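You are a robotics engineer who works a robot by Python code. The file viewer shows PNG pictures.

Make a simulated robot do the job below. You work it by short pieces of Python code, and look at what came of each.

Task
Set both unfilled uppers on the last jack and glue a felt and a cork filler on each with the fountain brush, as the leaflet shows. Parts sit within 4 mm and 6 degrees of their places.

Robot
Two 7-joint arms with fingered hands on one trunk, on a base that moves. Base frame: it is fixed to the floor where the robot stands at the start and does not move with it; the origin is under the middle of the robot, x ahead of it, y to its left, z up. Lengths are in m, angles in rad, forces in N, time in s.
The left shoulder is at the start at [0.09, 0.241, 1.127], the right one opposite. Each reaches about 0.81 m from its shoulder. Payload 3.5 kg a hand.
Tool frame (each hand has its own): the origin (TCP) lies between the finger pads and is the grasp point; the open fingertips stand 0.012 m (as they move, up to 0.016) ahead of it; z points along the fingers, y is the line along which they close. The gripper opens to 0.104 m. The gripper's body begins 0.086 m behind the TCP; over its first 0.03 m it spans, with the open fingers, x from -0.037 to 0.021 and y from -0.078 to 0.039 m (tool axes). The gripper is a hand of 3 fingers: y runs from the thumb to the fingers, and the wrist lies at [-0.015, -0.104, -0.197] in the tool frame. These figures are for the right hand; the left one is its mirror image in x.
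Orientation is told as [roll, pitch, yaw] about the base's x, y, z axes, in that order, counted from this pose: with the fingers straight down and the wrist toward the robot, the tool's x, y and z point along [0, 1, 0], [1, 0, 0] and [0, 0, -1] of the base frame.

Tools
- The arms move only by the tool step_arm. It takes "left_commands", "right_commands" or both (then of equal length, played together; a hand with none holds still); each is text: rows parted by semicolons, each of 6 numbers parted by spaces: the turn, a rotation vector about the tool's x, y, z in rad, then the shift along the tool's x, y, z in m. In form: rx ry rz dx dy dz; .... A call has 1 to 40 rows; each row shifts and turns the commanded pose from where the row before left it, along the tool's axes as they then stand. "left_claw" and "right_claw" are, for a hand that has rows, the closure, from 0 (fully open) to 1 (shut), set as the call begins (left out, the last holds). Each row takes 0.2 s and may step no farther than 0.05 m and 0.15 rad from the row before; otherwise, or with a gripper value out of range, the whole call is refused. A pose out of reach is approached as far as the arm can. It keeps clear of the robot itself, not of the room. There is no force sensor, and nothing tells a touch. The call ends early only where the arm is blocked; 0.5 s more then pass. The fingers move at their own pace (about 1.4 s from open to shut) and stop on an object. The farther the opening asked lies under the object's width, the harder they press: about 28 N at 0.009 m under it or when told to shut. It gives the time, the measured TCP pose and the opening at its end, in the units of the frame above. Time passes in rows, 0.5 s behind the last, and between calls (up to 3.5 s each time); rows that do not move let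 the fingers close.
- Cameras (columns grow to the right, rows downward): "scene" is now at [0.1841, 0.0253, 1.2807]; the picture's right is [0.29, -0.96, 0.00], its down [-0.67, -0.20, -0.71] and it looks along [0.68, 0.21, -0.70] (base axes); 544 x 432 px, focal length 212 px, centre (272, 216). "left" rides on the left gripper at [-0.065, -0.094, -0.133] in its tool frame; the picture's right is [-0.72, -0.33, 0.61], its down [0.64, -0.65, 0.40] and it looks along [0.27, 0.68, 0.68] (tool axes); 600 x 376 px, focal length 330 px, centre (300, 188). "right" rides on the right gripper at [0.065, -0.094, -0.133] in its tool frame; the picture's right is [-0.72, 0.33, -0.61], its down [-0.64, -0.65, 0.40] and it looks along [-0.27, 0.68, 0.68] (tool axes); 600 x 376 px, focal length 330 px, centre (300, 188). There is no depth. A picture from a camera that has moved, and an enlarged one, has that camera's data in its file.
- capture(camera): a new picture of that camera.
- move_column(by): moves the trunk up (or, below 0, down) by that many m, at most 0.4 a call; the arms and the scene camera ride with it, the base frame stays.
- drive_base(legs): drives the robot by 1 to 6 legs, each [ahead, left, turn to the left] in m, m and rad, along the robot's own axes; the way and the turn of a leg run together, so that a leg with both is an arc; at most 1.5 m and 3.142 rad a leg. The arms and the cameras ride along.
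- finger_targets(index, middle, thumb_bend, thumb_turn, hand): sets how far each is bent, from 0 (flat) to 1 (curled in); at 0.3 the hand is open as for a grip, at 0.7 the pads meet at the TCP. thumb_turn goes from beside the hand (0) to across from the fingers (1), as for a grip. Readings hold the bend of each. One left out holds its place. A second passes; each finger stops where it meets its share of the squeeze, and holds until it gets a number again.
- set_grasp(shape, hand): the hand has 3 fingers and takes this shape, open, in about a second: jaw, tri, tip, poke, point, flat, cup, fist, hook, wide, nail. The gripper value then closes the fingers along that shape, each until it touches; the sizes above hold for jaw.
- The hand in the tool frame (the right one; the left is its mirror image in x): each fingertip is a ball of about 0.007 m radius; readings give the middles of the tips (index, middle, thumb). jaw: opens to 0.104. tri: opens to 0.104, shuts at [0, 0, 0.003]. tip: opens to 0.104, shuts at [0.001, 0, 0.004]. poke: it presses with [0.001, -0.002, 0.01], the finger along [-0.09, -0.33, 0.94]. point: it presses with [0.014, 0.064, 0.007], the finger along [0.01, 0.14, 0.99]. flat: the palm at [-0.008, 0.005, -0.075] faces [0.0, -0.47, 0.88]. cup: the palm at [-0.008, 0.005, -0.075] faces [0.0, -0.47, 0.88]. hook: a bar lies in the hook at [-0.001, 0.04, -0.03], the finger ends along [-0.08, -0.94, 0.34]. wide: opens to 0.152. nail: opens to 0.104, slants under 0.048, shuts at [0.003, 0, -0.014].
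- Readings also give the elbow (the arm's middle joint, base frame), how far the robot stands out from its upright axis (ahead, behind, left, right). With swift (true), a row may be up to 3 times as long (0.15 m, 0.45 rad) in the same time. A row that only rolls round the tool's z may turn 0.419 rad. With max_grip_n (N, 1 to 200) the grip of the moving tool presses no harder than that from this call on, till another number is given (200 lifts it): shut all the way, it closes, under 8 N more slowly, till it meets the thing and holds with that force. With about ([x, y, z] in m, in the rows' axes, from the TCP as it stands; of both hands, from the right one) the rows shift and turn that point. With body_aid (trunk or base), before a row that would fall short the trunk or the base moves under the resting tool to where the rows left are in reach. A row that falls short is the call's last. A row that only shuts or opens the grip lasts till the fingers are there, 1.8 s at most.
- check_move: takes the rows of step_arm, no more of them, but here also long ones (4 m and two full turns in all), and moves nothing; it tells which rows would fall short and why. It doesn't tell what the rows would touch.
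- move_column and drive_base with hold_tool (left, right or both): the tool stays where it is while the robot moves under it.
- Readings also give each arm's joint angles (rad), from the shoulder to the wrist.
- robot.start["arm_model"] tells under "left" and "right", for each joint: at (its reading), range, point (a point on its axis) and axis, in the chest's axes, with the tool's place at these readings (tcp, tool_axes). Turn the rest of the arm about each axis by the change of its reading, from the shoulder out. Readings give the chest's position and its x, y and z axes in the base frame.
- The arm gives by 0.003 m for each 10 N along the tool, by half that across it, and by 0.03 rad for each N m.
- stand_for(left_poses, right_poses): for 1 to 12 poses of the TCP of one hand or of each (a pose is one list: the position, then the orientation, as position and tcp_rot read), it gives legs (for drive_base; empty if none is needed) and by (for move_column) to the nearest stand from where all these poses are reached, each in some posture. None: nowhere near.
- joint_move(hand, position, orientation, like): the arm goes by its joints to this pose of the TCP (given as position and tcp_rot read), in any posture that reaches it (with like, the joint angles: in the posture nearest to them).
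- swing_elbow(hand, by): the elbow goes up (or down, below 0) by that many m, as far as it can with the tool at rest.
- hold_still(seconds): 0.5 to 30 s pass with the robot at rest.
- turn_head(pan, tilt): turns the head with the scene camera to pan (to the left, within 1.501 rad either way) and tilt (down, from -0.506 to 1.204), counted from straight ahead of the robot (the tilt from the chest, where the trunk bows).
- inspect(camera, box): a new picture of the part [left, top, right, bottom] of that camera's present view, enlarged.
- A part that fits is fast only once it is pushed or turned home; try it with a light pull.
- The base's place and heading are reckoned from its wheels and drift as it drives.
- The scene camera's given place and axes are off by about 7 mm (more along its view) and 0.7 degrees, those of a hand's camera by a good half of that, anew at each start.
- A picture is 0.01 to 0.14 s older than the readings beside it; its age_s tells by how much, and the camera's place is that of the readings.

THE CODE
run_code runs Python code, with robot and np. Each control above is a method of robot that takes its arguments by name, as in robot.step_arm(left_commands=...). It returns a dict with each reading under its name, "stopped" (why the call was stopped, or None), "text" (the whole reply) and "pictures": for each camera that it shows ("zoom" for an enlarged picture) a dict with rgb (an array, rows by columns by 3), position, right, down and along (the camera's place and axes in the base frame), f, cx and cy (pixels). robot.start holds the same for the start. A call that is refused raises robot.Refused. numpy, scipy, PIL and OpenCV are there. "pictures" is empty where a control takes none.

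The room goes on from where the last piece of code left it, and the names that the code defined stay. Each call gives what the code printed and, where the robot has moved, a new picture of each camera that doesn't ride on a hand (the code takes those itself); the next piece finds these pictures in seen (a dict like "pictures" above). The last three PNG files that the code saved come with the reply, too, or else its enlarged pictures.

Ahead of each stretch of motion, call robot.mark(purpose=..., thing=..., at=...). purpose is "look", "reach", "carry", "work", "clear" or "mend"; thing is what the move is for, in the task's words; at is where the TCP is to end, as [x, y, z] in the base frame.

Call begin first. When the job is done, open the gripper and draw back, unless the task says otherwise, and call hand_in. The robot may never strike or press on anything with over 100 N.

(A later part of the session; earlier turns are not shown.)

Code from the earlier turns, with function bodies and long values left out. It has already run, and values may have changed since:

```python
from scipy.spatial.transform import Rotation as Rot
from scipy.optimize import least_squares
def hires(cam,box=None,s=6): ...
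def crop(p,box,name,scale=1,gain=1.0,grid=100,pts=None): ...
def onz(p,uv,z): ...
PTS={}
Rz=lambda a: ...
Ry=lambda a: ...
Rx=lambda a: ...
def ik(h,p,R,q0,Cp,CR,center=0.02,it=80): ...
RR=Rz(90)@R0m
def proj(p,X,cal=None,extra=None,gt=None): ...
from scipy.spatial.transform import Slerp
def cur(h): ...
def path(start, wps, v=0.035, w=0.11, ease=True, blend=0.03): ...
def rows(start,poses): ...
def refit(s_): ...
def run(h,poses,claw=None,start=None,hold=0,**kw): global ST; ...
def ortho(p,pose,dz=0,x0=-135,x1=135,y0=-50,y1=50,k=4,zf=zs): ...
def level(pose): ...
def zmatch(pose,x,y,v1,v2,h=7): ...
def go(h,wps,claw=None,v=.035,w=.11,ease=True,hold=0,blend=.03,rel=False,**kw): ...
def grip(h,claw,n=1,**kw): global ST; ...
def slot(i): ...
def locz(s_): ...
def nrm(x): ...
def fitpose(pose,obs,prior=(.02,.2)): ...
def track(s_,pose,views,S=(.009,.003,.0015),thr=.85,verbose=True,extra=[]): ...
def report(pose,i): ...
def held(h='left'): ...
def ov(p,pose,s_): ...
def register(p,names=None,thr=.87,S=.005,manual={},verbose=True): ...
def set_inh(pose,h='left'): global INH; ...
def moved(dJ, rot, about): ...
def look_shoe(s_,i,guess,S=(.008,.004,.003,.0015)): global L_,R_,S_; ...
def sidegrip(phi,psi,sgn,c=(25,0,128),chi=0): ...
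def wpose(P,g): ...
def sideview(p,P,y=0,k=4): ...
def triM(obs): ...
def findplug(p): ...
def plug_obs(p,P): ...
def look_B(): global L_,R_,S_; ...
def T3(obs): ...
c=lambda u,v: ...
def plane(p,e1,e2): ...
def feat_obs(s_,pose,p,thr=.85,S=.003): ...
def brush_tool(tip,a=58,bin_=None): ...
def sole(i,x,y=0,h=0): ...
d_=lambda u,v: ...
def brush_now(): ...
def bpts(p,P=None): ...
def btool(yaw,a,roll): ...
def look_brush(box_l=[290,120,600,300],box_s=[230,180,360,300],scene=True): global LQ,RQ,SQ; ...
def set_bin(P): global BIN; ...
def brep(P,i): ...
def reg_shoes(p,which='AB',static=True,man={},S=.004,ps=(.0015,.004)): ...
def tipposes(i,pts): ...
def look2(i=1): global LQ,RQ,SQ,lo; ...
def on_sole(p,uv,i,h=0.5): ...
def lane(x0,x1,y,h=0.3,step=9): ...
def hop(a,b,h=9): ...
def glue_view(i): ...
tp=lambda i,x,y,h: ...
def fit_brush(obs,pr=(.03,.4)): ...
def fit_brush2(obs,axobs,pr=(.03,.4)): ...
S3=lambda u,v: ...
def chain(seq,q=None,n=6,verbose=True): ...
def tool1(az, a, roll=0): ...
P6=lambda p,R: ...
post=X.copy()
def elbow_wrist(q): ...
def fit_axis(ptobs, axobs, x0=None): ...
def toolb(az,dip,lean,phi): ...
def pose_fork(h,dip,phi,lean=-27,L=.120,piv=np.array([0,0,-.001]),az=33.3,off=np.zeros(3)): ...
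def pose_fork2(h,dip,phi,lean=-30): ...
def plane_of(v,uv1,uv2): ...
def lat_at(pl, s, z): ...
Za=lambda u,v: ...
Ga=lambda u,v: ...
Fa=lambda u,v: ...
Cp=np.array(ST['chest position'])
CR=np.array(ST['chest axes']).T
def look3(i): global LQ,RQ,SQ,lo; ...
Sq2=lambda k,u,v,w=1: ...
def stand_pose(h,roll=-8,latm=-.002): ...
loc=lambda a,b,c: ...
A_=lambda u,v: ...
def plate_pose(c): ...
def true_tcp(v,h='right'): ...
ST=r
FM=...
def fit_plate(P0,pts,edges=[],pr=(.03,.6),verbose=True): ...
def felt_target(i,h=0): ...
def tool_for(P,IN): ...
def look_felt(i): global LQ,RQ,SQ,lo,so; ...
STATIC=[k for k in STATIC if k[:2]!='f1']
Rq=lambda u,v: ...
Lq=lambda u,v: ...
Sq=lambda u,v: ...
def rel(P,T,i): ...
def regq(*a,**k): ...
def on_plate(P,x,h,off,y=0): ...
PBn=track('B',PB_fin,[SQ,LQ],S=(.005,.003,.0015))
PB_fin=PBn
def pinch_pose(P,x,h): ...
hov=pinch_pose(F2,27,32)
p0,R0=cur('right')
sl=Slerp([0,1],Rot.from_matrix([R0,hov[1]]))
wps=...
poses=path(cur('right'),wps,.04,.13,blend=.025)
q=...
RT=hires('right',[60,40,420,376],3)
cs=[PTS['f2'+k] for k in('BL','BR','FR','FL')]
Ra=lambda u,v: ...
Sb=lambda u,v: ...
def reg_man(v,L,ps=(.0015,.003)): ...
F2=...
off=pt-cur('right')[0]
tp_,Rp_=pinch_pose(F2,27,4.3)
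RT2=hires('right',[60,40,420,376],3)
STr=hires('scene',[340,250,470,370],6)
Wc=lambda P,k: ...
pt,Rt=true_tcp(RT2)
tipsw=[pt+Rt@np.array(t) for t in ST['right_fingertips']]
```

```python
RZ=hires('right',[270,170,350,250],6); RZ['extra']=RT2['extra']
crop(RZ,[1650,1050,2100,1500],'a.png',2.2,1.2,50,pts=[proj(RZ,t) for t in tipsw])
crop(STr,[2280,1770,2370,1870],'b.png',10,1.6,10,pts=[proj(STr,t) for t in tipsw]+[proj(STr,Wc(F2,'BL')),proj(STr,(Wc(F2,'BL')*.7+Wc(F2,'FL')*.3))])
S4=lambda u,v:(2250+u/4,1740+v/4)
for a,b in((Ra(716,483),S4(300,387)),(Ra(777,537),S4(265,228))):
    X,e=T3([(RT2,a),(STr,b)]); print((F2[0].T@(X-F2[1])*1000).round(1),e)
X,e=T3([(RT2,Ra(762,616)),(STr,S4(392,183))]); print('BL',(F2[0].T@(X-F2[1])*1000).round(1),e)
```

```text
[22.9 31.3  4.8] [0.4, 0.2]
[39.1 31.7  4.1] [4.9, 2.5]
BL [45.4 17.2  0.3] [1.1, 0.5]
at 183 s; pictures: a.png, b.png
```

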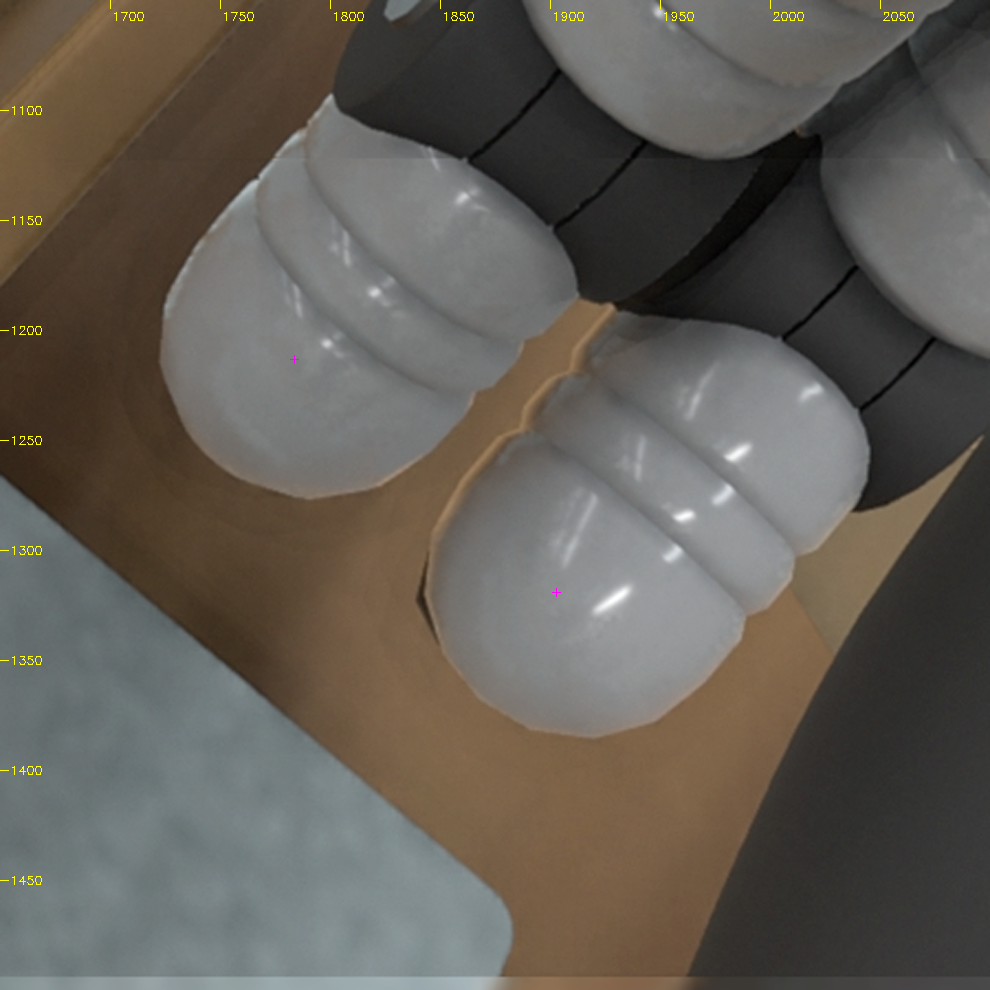

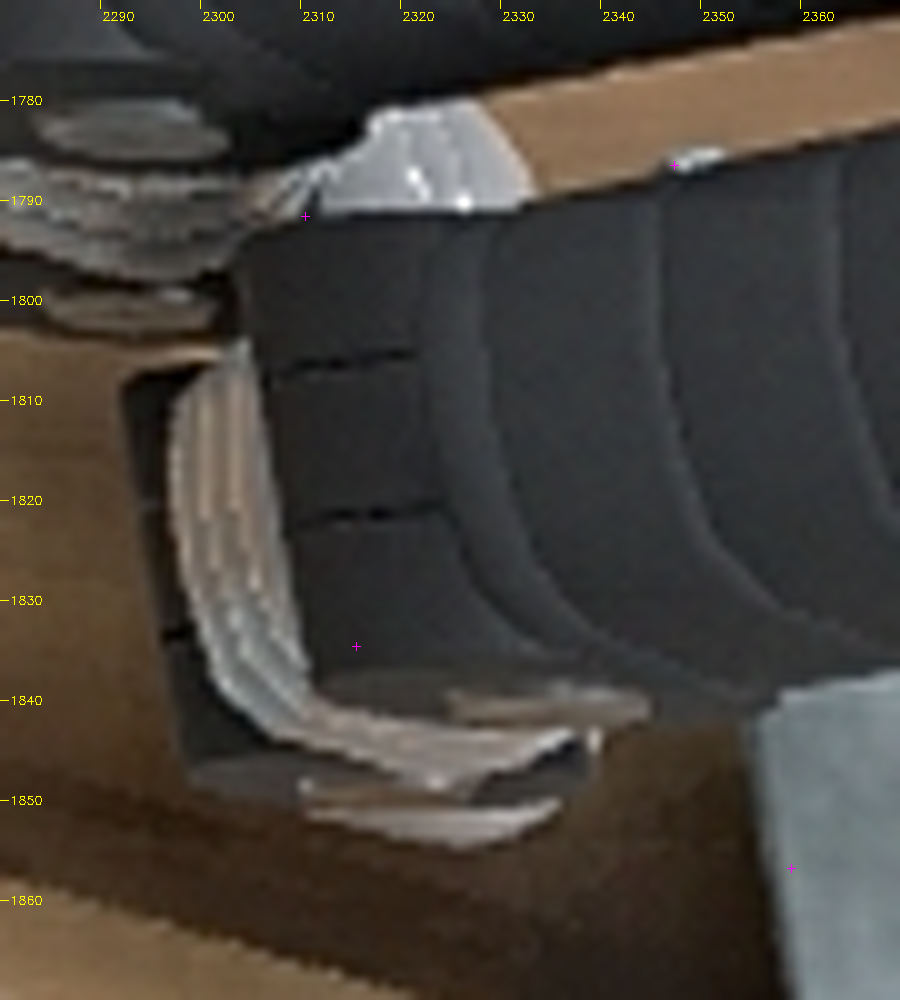

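```python
p0,R0=cur('right')
run('right',[(p0+F2[0]@np.array([-.0015,-.0008,-.0022]),R0)],start=cur('right'))
RT2=hires('right',[60,40,420,376],3); STr=hires('scene',[340,250,470,370],6); register(STr)
crop(RT2,[180,120,1260,1128],'a.png',1,1.2,100)
crop(STr,[2280,1770,2370,1870],'b.png',10,1.6,10,pts=[proj(STr,Wc(F2,'BL')),proj(STr,(Wc(F2,'BL')*.7+Wc(F2,'FL')*.3))])
print((F2[0].T@(cur('right')[0]-F2[1])*1000).round(1))
```

```text
t 183.6 stopped None pos [ 0.6685 -0.0018  0.8781] err mm [-0.1156  0.2221  0.6296] rot err deg [0. 0. 0.] open 0.0449
 tips [[0.006, 0.0308, 0.0041], [-0.0106, 0.0304, 0.0038], [0.0006, -0.0309, 0.0028]] q [1.29, 1.049, -1.571, 1.836, 1.778, -0.822, -1.215] chest [0.2767, 0.2088, 1.2289]
scene 39 med 0.92 -> 0.88 extra [-0.117  -0.1215  0.0599 -0.1939 -0.0436  0.2615] ['bFL', 'bFR', 'tB', 'tF', 'f2FR', 'f2FL', 'qBL', 'qBR', 'gTL', 'g1', 'g3', 'g4', 'c1']
[27.4  1.6  3.9]
at 184 s; pictures: scene, a.png, b.png
```

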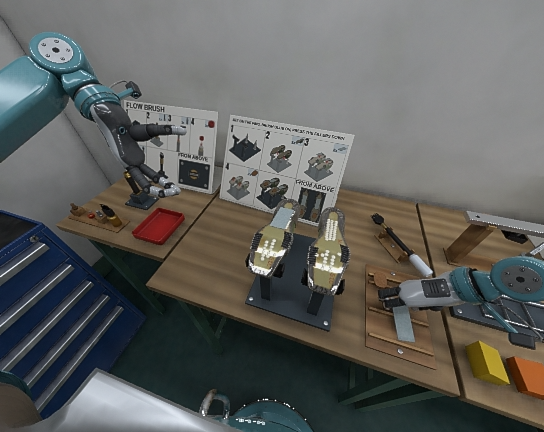

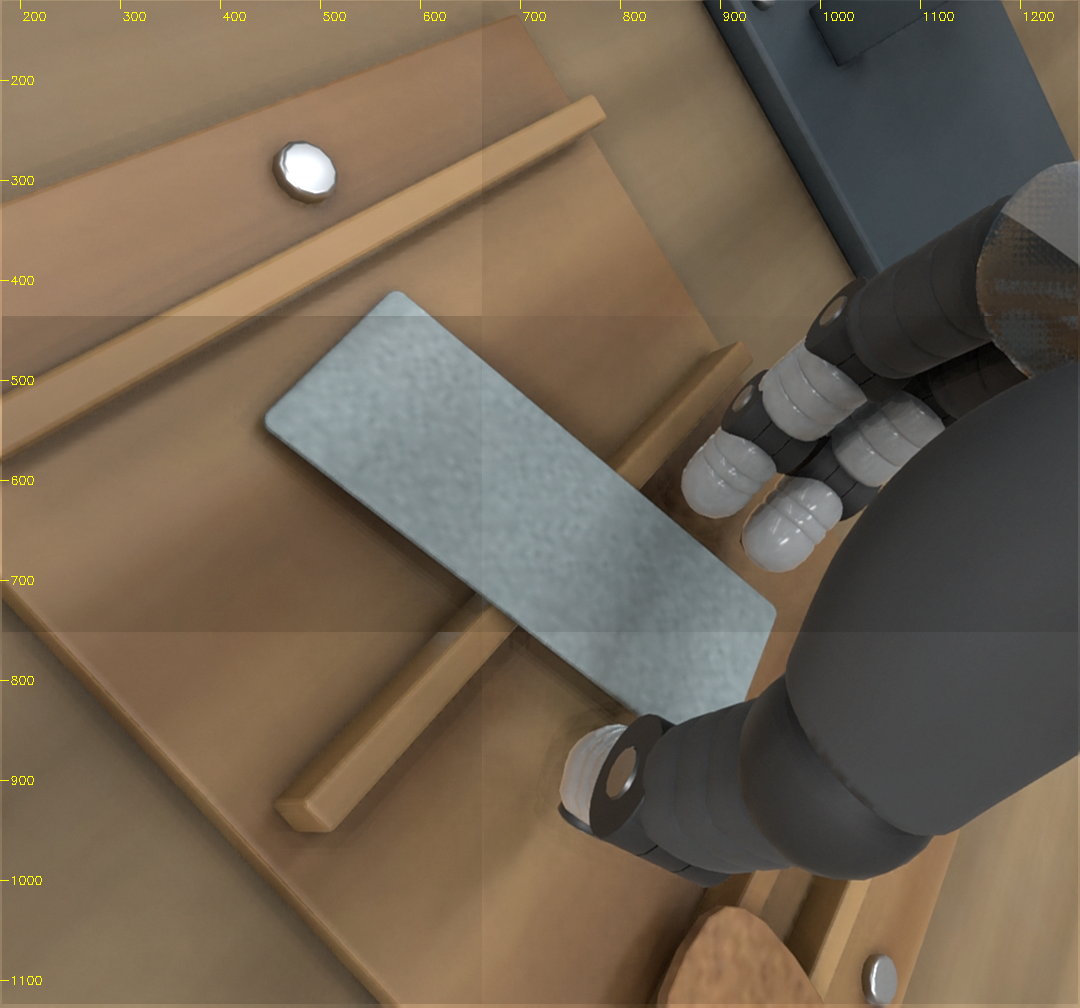

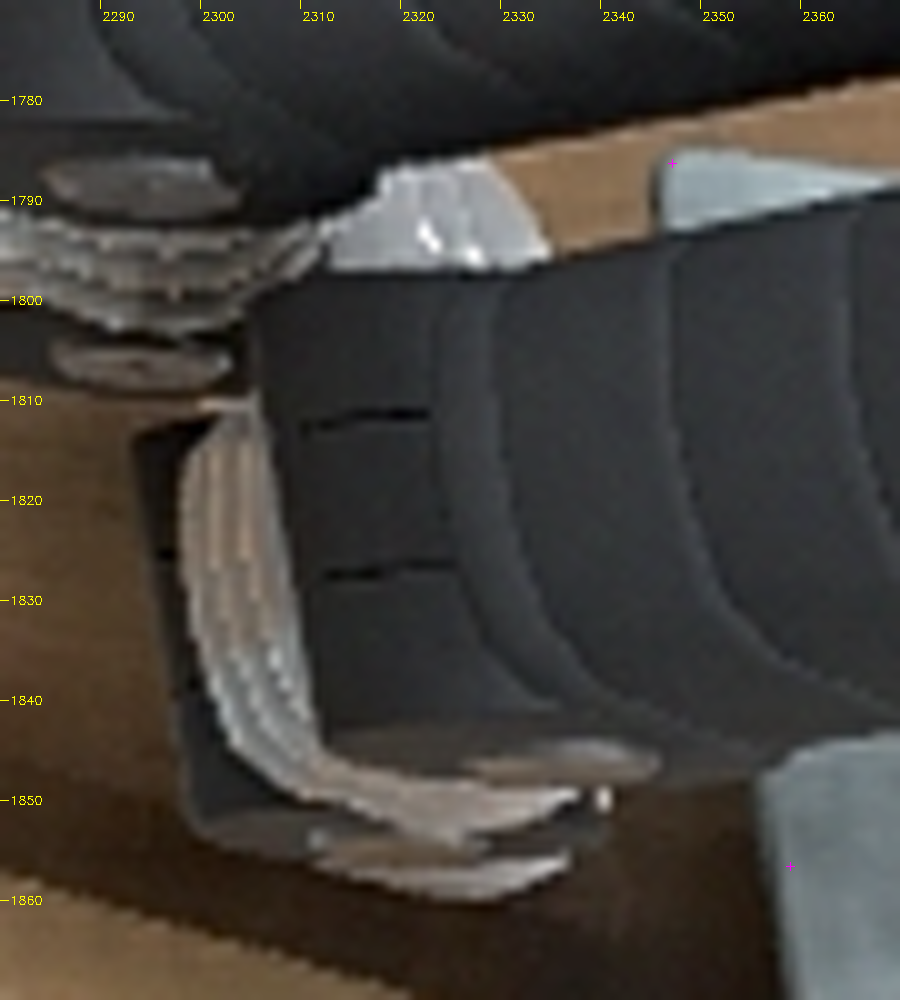

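```python
grip('right',.74,max_grip_n=5)
RT4=hires('right',[60,40,420,376],3); crop(RT4,[180,120,1260,1128],'a.png',1,1.2,100)
STr=hires('scene',[340,250,470,370],6); register(STr); crop(STr,[2250,1680,2600,2080],'b.png',2.8,1.4,50)
```

```text
t 185.0 None pos [0.6686, -0.002, 0.8782] [-0.201, 0.038, 1.719] open 0.0277 tips [[0.0061, 0.0186, 0.0039], [-0.0109, 0.0225, 0.0035], [0.0, -0.0196, 0.003]] [0.61, 0.58, 0.6, 1.0]
scene 37 med 0.87 -> 0.84 extra [-0.0082 -0.1222  0.1487 -0.0981 -0.1289  0.1625] ['bFL', 'bFR', 'tB', 'tF', 'qBL', 'qBR', 'gTL', 'g1', 'g3', 'g4', 'c1']
at 185 s; pictures: scene, a.png, b.png
```

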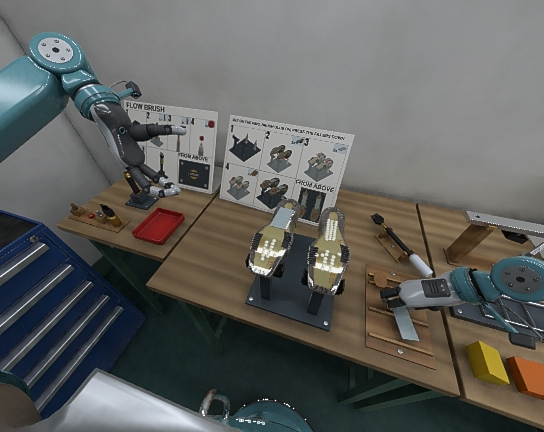

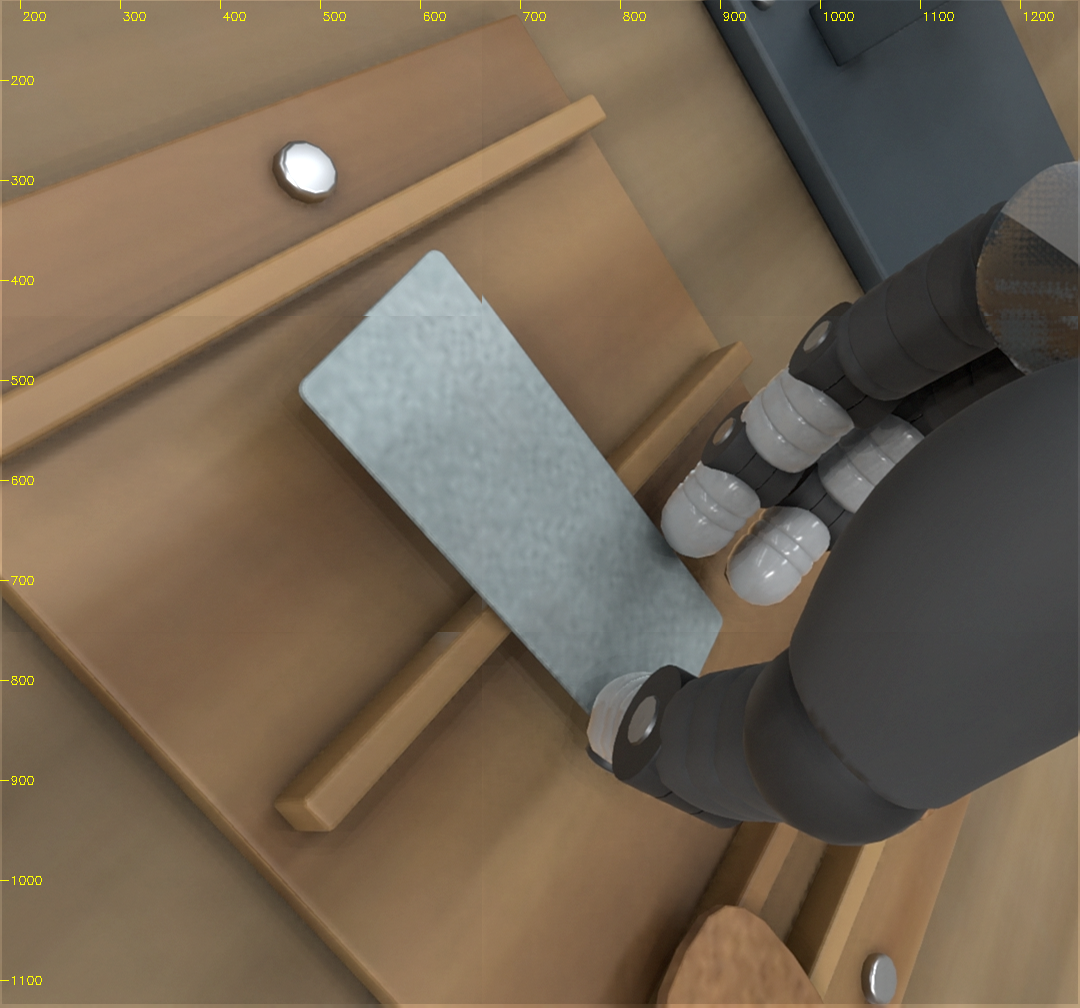

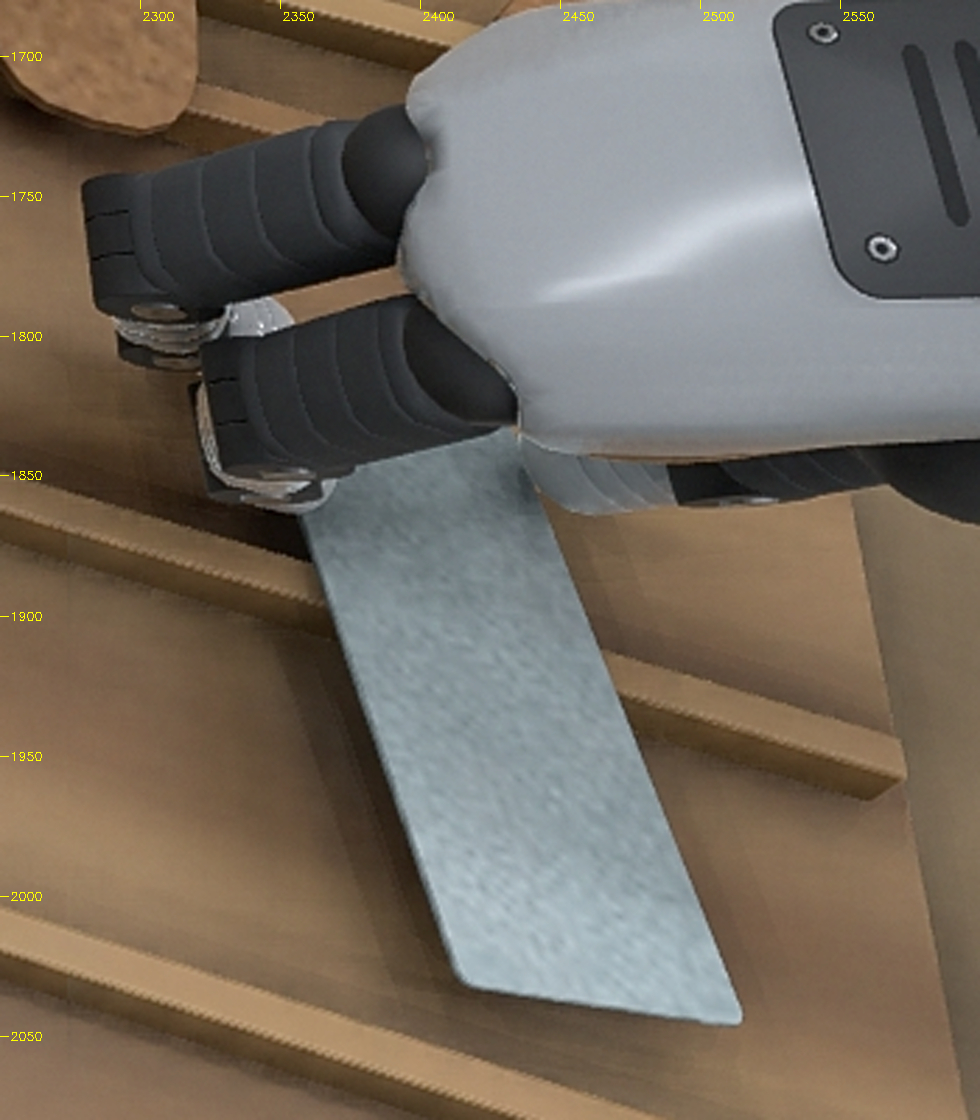

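```python
reg_man(RT4,[(PTS['tF'],Ra(306,168)),(PTS['tB'],Ra(881,977))],ps=(.001,.002))
Sb=lambda u,v:(2250+u/2.8,1680+v/2.8)
Ft=fit_plate(F2,[(RT4,'FL',Ra(435,250)),(RT4,'FR',Ra(299,390)),(RT4,'BL',Ra(723,621)),(STr,'FL',Sb(464,985)),(STr,'FR',Sb(741,1023))],[(RT4,'R',Ra(590,714)),(STr,'R',Sb(545,508)),(STr,'L',Sb(302,520))])
pt,Rt=true_tcp(RT4); print(pt,[(Ft[0].T@(pt+Rt@np.array(t)-Ft[1])*1000).round(1) for t in ST['right_fingertips']],[(pt+Rt@np.array(t)).round(4) for t in ST['right_fingertips']])
print({k:Wc(Ft,k).round(4) for k in FM})
# rail edges
for n,a,b in(('rear rail right end, front top',Ra(303,795),Sb(880,781)),('rear rail right end, back top',Ra(334,826),Sb(903,741))):
    print(n,T3([(RT4,a),(STr,b)]))
Sb0=lambda u,v:(2100+u/1.8,1600+v/1.8)
print('front top edge',onz(STr,Sb(20,512),.867),onz(STr,Sb(300,597),.867),'back top edge',onz(STr,Sb(20,480),.867),onz(STr,Sb(610,652),.867))
```

```text
extra [ 2.7  1.2  0.6 -1.4  0.5  2.5] [ 1.  -0.1 -0.5  0.4  2.7  1.2  0.6 -0.7  0.3  1.3]
res [ 0.3 -0.1 -1.3  0.6 -0.9 -0.8 -1.7 -0.9  0.7  0.2  0.9  0.  -0.7] centre [ 0.6421 -0.0088  0.87  ] euler [0.5 6.8 9.1]
[ 0.6713 -0.0012  0.8795] [array([24.5, 21.4,  6.5]), array([40.6, 25.2, 12. ]), array([ 29.3, -16.8,  10.9])] [array([0.6635, 0.0163, 0.8737]), array([0.6793, 0.0227, 0.8774]), array([ 0.6748, -0.0206,  0.8773])]
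{'BL': array([0.6834, 0.0155, 0.8649]), 'BR': array([ 0.6889, -0.0189,  0.8646]), 'FR': array([ 0.6008, -0.033 ,  0.8752]), 'FL': array([0.5953, 0.0013, 0.8755])}
rear rail right end, front top (array([ 0.6437, -0.0624,  0.864 ]), [0.9, 0.3])
rear rail right end, back top (array([ 0.6479, -0.0638,  0.8688]), [1.5, 0.6])
front top edge [0.6461 0.0496 0.867 ] [0.6451 0.0125 0.867 ] back top edge [0.6509 0.0494 0.867 ] [ 0.6497 -0.0282  0.867 ]
at 185 s; pictures: none, as the robot has not moved
```

```python
robot.mark(purpose='mend',thing='second felt filler',at=(cur('right')[0]+[0,0,-.0025]).tolist())
grip('right',.54)
RT4=hires('right',[60,40,420,376],3); crop(RT4,[180,120,1260,1128],'a.png',1,1.2,100)
STr=hires('scene',[340,250,470,370],6); register(STr,names=[k for k in STATIC if k[0]!='f']); crop(STr,[2250,1680,2600,2080],'b.png',2.8,1.4,50)
```

```text
t 186.1 None pos [0.6685, -0.0019, 0.8782] [-0.201, 0.038, 1.719] open 0.0455 tips [[0.005, 0.0312, 0.0037], [-0.0112, 0.0302, 0.0046], [0.0007, -0.0319, 0.0028]] [0.52, 0.52, 0.53, 1.0]
scene 37 med 0.91 -> 0.89 extra [-0.0094 -0.1244  0.1534 -0.1044 -0.1324  0.1582] ['bFL', 'bFR', 'tB', 'tF', 'qBL', 'qBR', 'gTL', 'g1', 'g3', 'g4', 'c1']
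at 186 s; pictures: scene, a.png, b.png
```

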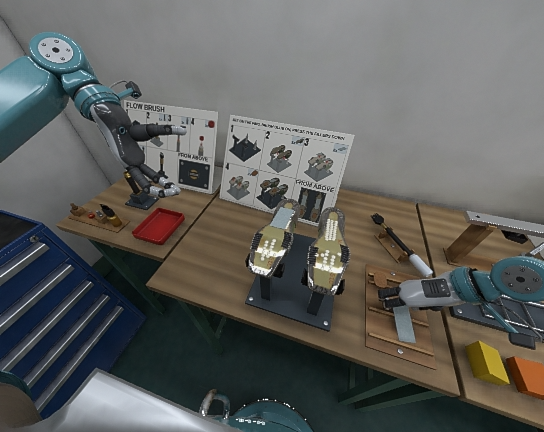

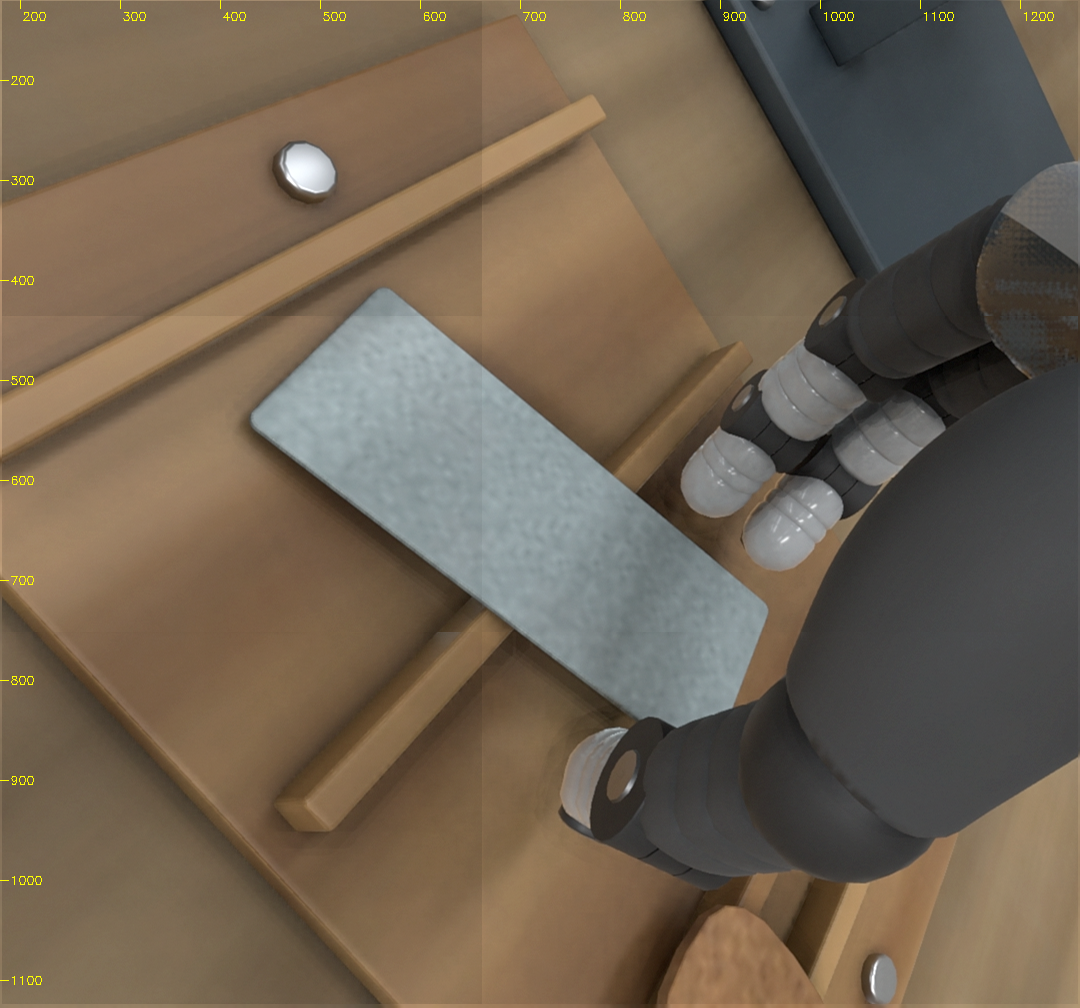

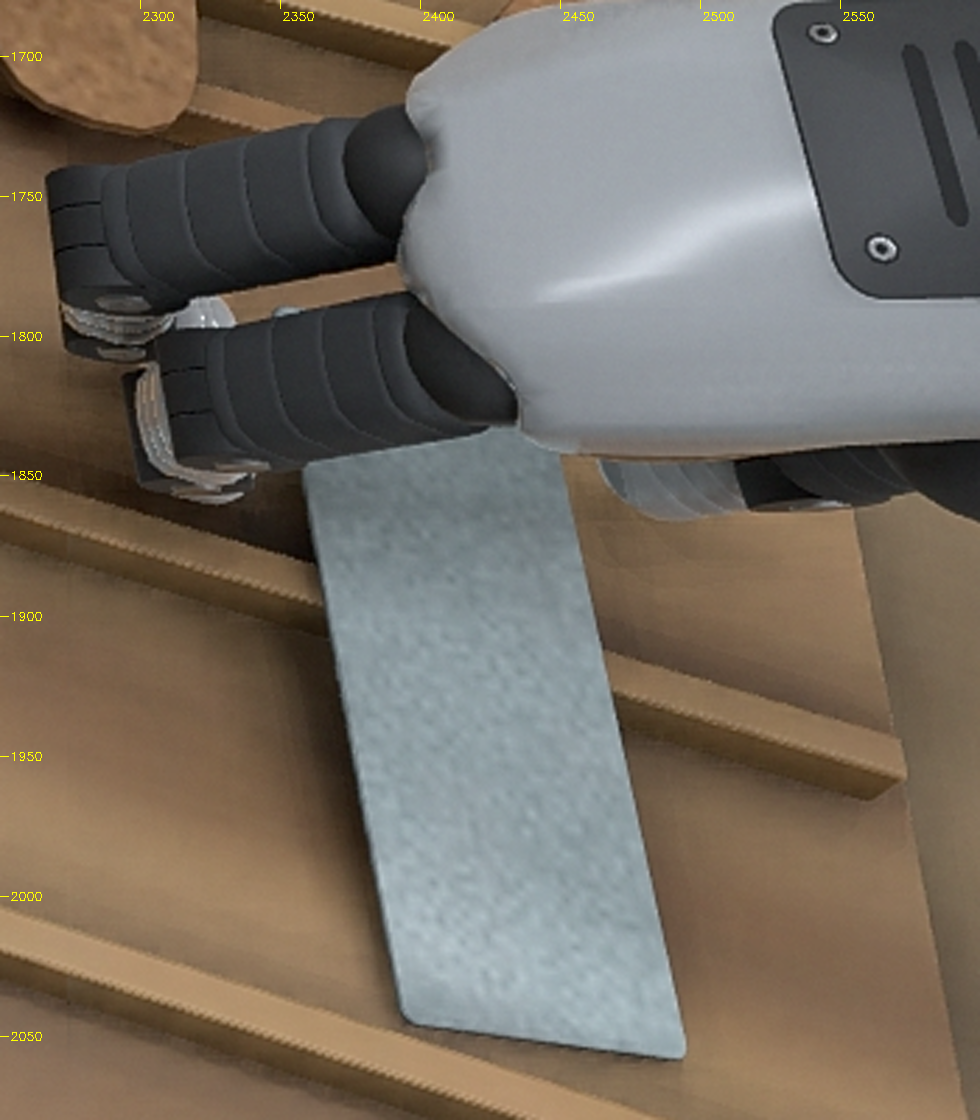

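```python
reg_man(RT4,[(PTS['tF'],Ra(306,168)),(PTS['tB'],Ra(881,977))],ps=(.001,.002))
Fa_=fit_plate(F2,[(RT4,'FL',Ra(396,291)),(RT4,'FR',Ra(265,421)),(RT4,'BL',Ra(776,613))],pr=(.002,.02))
Fb_=fit_plate(F2,[(RT4,'FL',Ra(384,288)),(RT4,'FR',Ra(251,419)),(RT4,'BL',Ra(768,609)),(STr,'FL',Sb(407,1020)),(STr,'FR',Sb(684,1058))],[(RT4,'R',Ra(608,724)),(STr,'R',Sb(560,460)),(STr,'L',Sb(304,470))])
print((F2[0].T@(Fb_[1]-F2[1])*1000).round(1))
pt,Rt=true_tcp(RT4); print([(Fb_[0].T@(pt+Rt@np.array(t)-Fb_[1])*1000).round(1) for t in ST['right_fingertips']], np.degrees(Rot.from_matrix(Fb_[0].T@Rt@RR.T).as_rotvec()))
```

```text
extra [ 2.7  1.2  0.6 -1.4  0.5  2.6] [ 1.  -0.1 -0.5  0.4  2.7  1.2  0.6 -0.7  0.3  1.3]
res [ 0.7 -0.  -0.4  0.3 -0.3 -0.3] centre [ 0.6433 -0.0078  0.8696] euler [ -2.2 -11.8   8.5]
res [ 0.1 -0.9 -1.6  0.7 -1.8 -0.  -0.6 -1.   0.3 -0.2  6.1  0.3 -1.2] centre [ 0.6417 -0.0089  0.8683] euler [ -0.6 -11.    9. ]
[-1.6 -1.2 -0.2]
[array([27.1, 34.1,  0.6]), array([43.3, 33. , -0.2]), array([ 31.2, -28.9,   3.3])] [-1.6123 -0.4835 -0.2062]
at 186 s; pictures: none, as the robot has not moved
```

```python
p0,R0=cur('right'); A=Fb_[0]
Rn=A@Rx(2.6)@Ry(.4)@A.T@R0; pn=p0+A@np.array([-.004,-.0015,-.0028])
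sl=Slerp([0,1],Rot.from_matrix([R0,Rn]))
run('right',[((p0+pn)/2,sl(.6).as_matrix()),(pn,Rn)],start=cur('right'))
RT4=hires('right',[60,40,420,376],3); crop(RT4,[180,120,1260,1128],'a.png',1,1.2,100)
STr=hires('scene',[340,250,470,370],6); register(STr,names=[k for k in STATIC if k[0]!='f']); crop(STr,[2280,1770,2510,1890],'b.png',5,1.6,10)
print((A.T@(cur('right')[0]-p0)*1000).round(1))
```

```text
t 187.1 stopped None pos [ 0.664  -0.0055  0.8747] err mm [-1.3829 -1.5594 -0.0058] rot err deg [ 0.1305 -0.2784 -0.1072] open 0.0455
 tips [[0.005, 0.0312, 0.0037], [-0.0112, 0.0302, 0.0046], [0.0007, -0.0319, 0.0028]] q [1.253, 1.068, -1.548, 1.819, 1.854, -0.813, -1.302] chest [0.2769, 0.2088, 1.2289]
scene 38 med 1.01 -> 0.89 extra [-0.1177 -0.1337  0.1525 -0.1223 -0.0615  0.1054] ['bFL', 'bFR', 'tB', 'tF', 'qBL', 'qBR', 'gTL', 'g1', 'g2', 'g3', 'g4', 'c1']
[-5.6 -2.8 -2.5]
at 187 s; pictures: scene, a.png, b.png
```

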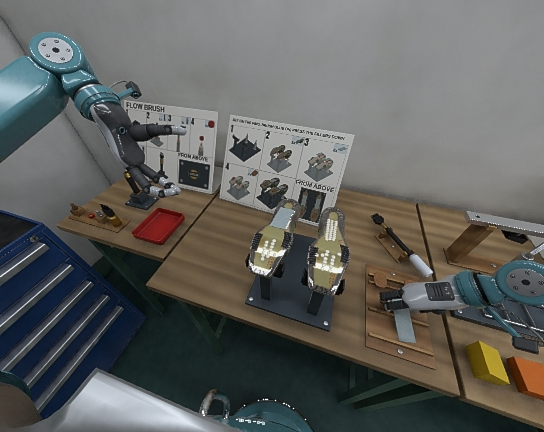

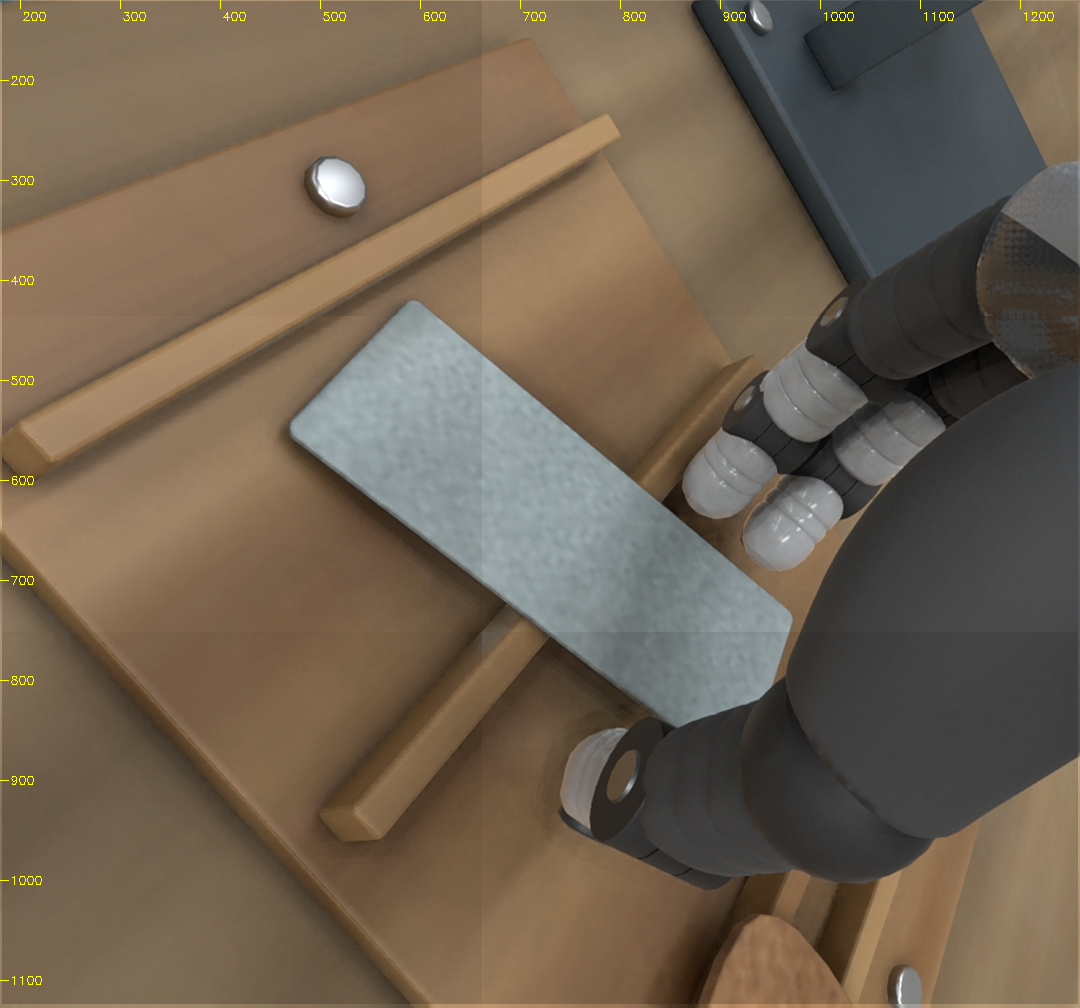

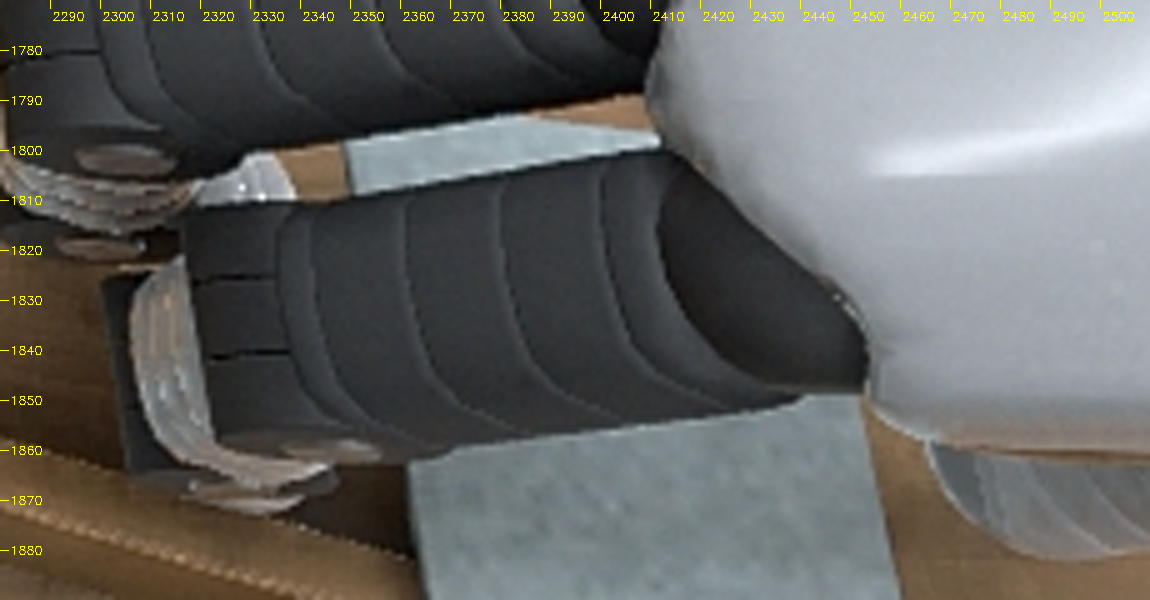

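```python
reg_man(RT4,[(PTS['tF'],Ra(338,184)),(PTS['tB'],Ra(907,989)),(PTS['bFR'],Ra(762,16)),(Wc(Fb_,'FL'),Ra(413,301)),(Wc(Fb_,'FR'),Ra(290,427)),(Wc(Fb_,'BL'),Ra(792,617))],ps=(.002,.003))
pt,Rt=true_tcp(RT4); tw=[pt+Rt@np.array(t) for t in ST['right_fingertips']]
print([(Fb_[0].T@(t-Fb_[1])*1000).round(1) for t in tw],np.round(tw,4))
S5=lambda u,v:(2280+u/5,1770+v/5)
for a,b in((Ra(718,484),S5(262,424)),(Ra(777,536),S5(210,238))):
    X,e=T3([(RT4,a),(STr,b)]); print((Fb_[0].T@(X-Fb_[1])*1000).round(1),X,e)
X,e=T3([(RT4,Ra(792,617)),(STr,S5(348,135))]); print('BL',(Fb_[0].T@(X-Fb_[1])*1000).round(1),e)
print('thumb',[(proj(STr,tw[2])-[2280,1770])*5])
```

```text
extra [ 2.   0.1  0.6 -2.  -2.  -0.9] [ 2.5 -0.6  0.4  0.3 -1.3  0.1  2.2 -1.4 -0.6  1.9 -1.7  0.1  1.   0.   0.3 -0.7 -0.7 -0.3]
[array([20.1, 31.7, -0.8]), array([36.3, 30.7, -1.6]), array([ 24.2, -31.4,  -0.8])] [[ 0.6564  0.0255  0.871 ]
 [ 0.6725  0.027   0.8734]
 [ 0.6702 -0.0362  0.8724]]
[18.6 29.7  2. ] [0.6548 0.0232 0.8735] [0.1, 0.0]
[34.  30.5  1. ] [0.6698 0.0264 0.8754] [6.3, 3.2]
BL [43.9 17.7  0.1] [7.0, 3.3]
thumb [array([1041.5913,  461.7087])]
at 187 s; pictures: none, as the robot has not moved
```

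```python
robot.mark(purpose='reach',thing='second felt filler',at=cur('right')[0].tolist())
grip('right',.74,max_grip_n=5)
RT4=hires('right',[60,40,420,376],3); crop(RT4,[180,120,1260,1128],'a.png',1,1.2,100)
STr=hires('scene',[340,250,470,370],6); register(STr,names=[k for k in STATIC if k[0]!='f']); crop(STr,[2250,1680,2600,2080],'b.png',2.8,1.4,50)
```

```text
t 188.1 None pos [0.664, -0.0045, 0.8734] [-0.196, -0.007, 1.727] open 0.0338 tips [[0.0054, 0.0235, 0.0035], [-0.0113, 0.0228, 0.0038], [-0.0002, -0.0251, 0.0032]] [0.58, 0.58, 0.57, 1.0]
scene 37 med 1.01 -> 0.91 extra [-0.0367 -0.1153  0.1272 -0.1685 -0.2659  0.1946] ['bFL', 'bFR', 'tB', 'tF', 'qBL', 'qBR', 'gTL', 'g1', 'g3', 'g4', 'c1']
at 188 s; pictures: scene, a.png, b.png
```

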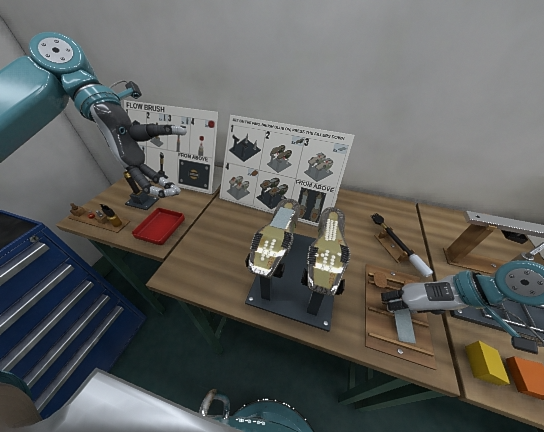

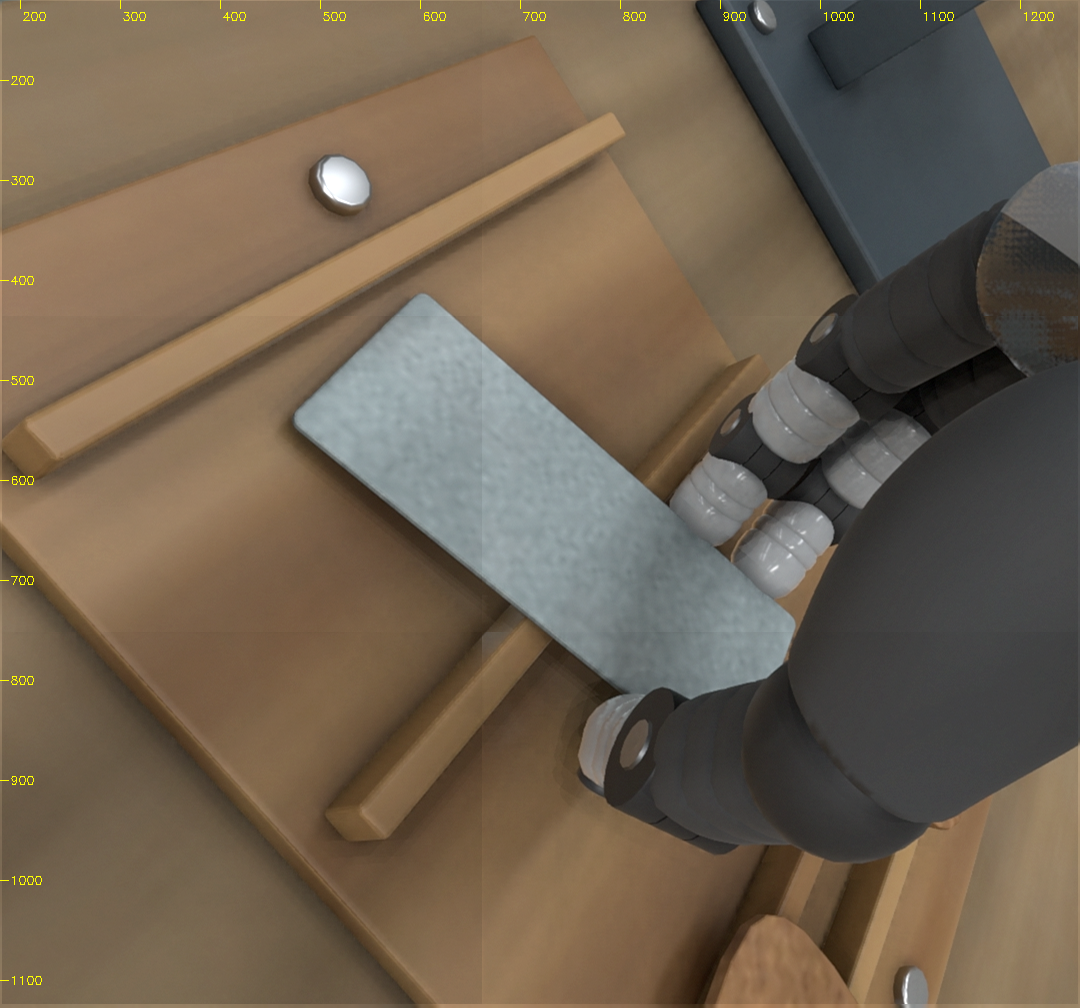

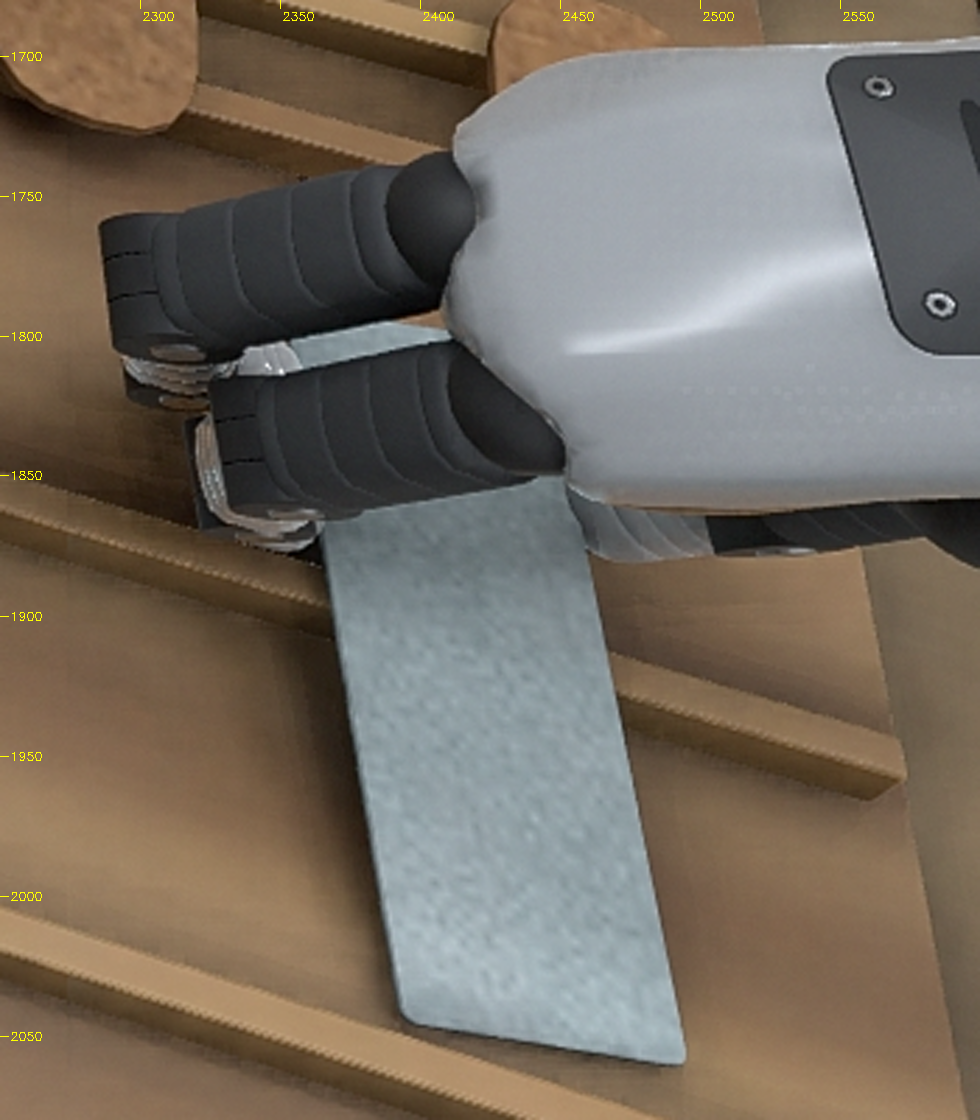

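```python
STATIC=[k for k in STATIC if k[:2]!='f2']
robot.mark(purpose='carry',thing='second felt filler',at=felt_target(-1)[1].tolist())
p0,R0=cur('right')
go('right',[(p0+[.001,0,.012],R0),(p0+[.002,.004,.045],R0)],v=.014)
RT4=hires('right',[60,40,420,376],3); crop(RT4,[180,120,1260,1128],'a.png',1,1.2,100)
STr=hires('scene',[340,250,470,370],6); register(STr); crop(STr,[2280,1640,2630,2040],'b.png',2.8,1.4,50)
```

```text
t 189.4 stopped None pos [ 0.6657 -0.0006  0.9192] err mm [-0.3 -0.1  0.8] rot err deg [ 0. -0.  0.] open 0.0335
 tips [[0.0065, 0.0218, 0.0046], [-0.0107, 0.0222, 0.0039], [-0.0002, -0.0251, 0.0032]] q [1.328, 1.091, -1.501, 1.881, 1.861, -0.897, -1.213] chest [0.2767, 0.2088, 1.2289]
scene 37 med 0.93 -> 0.88 extra [-0.0419 -0.1544  0.1581 -0.1253 -0.13    0.153 ] ['bFL', 'bFR', 'tB', 'tF', 'qBL', 'qBR', 'gTL', 'g1', 'g3', 'g4', 'c1']
at 189 s; pictures: scene, a.png, b.png
```

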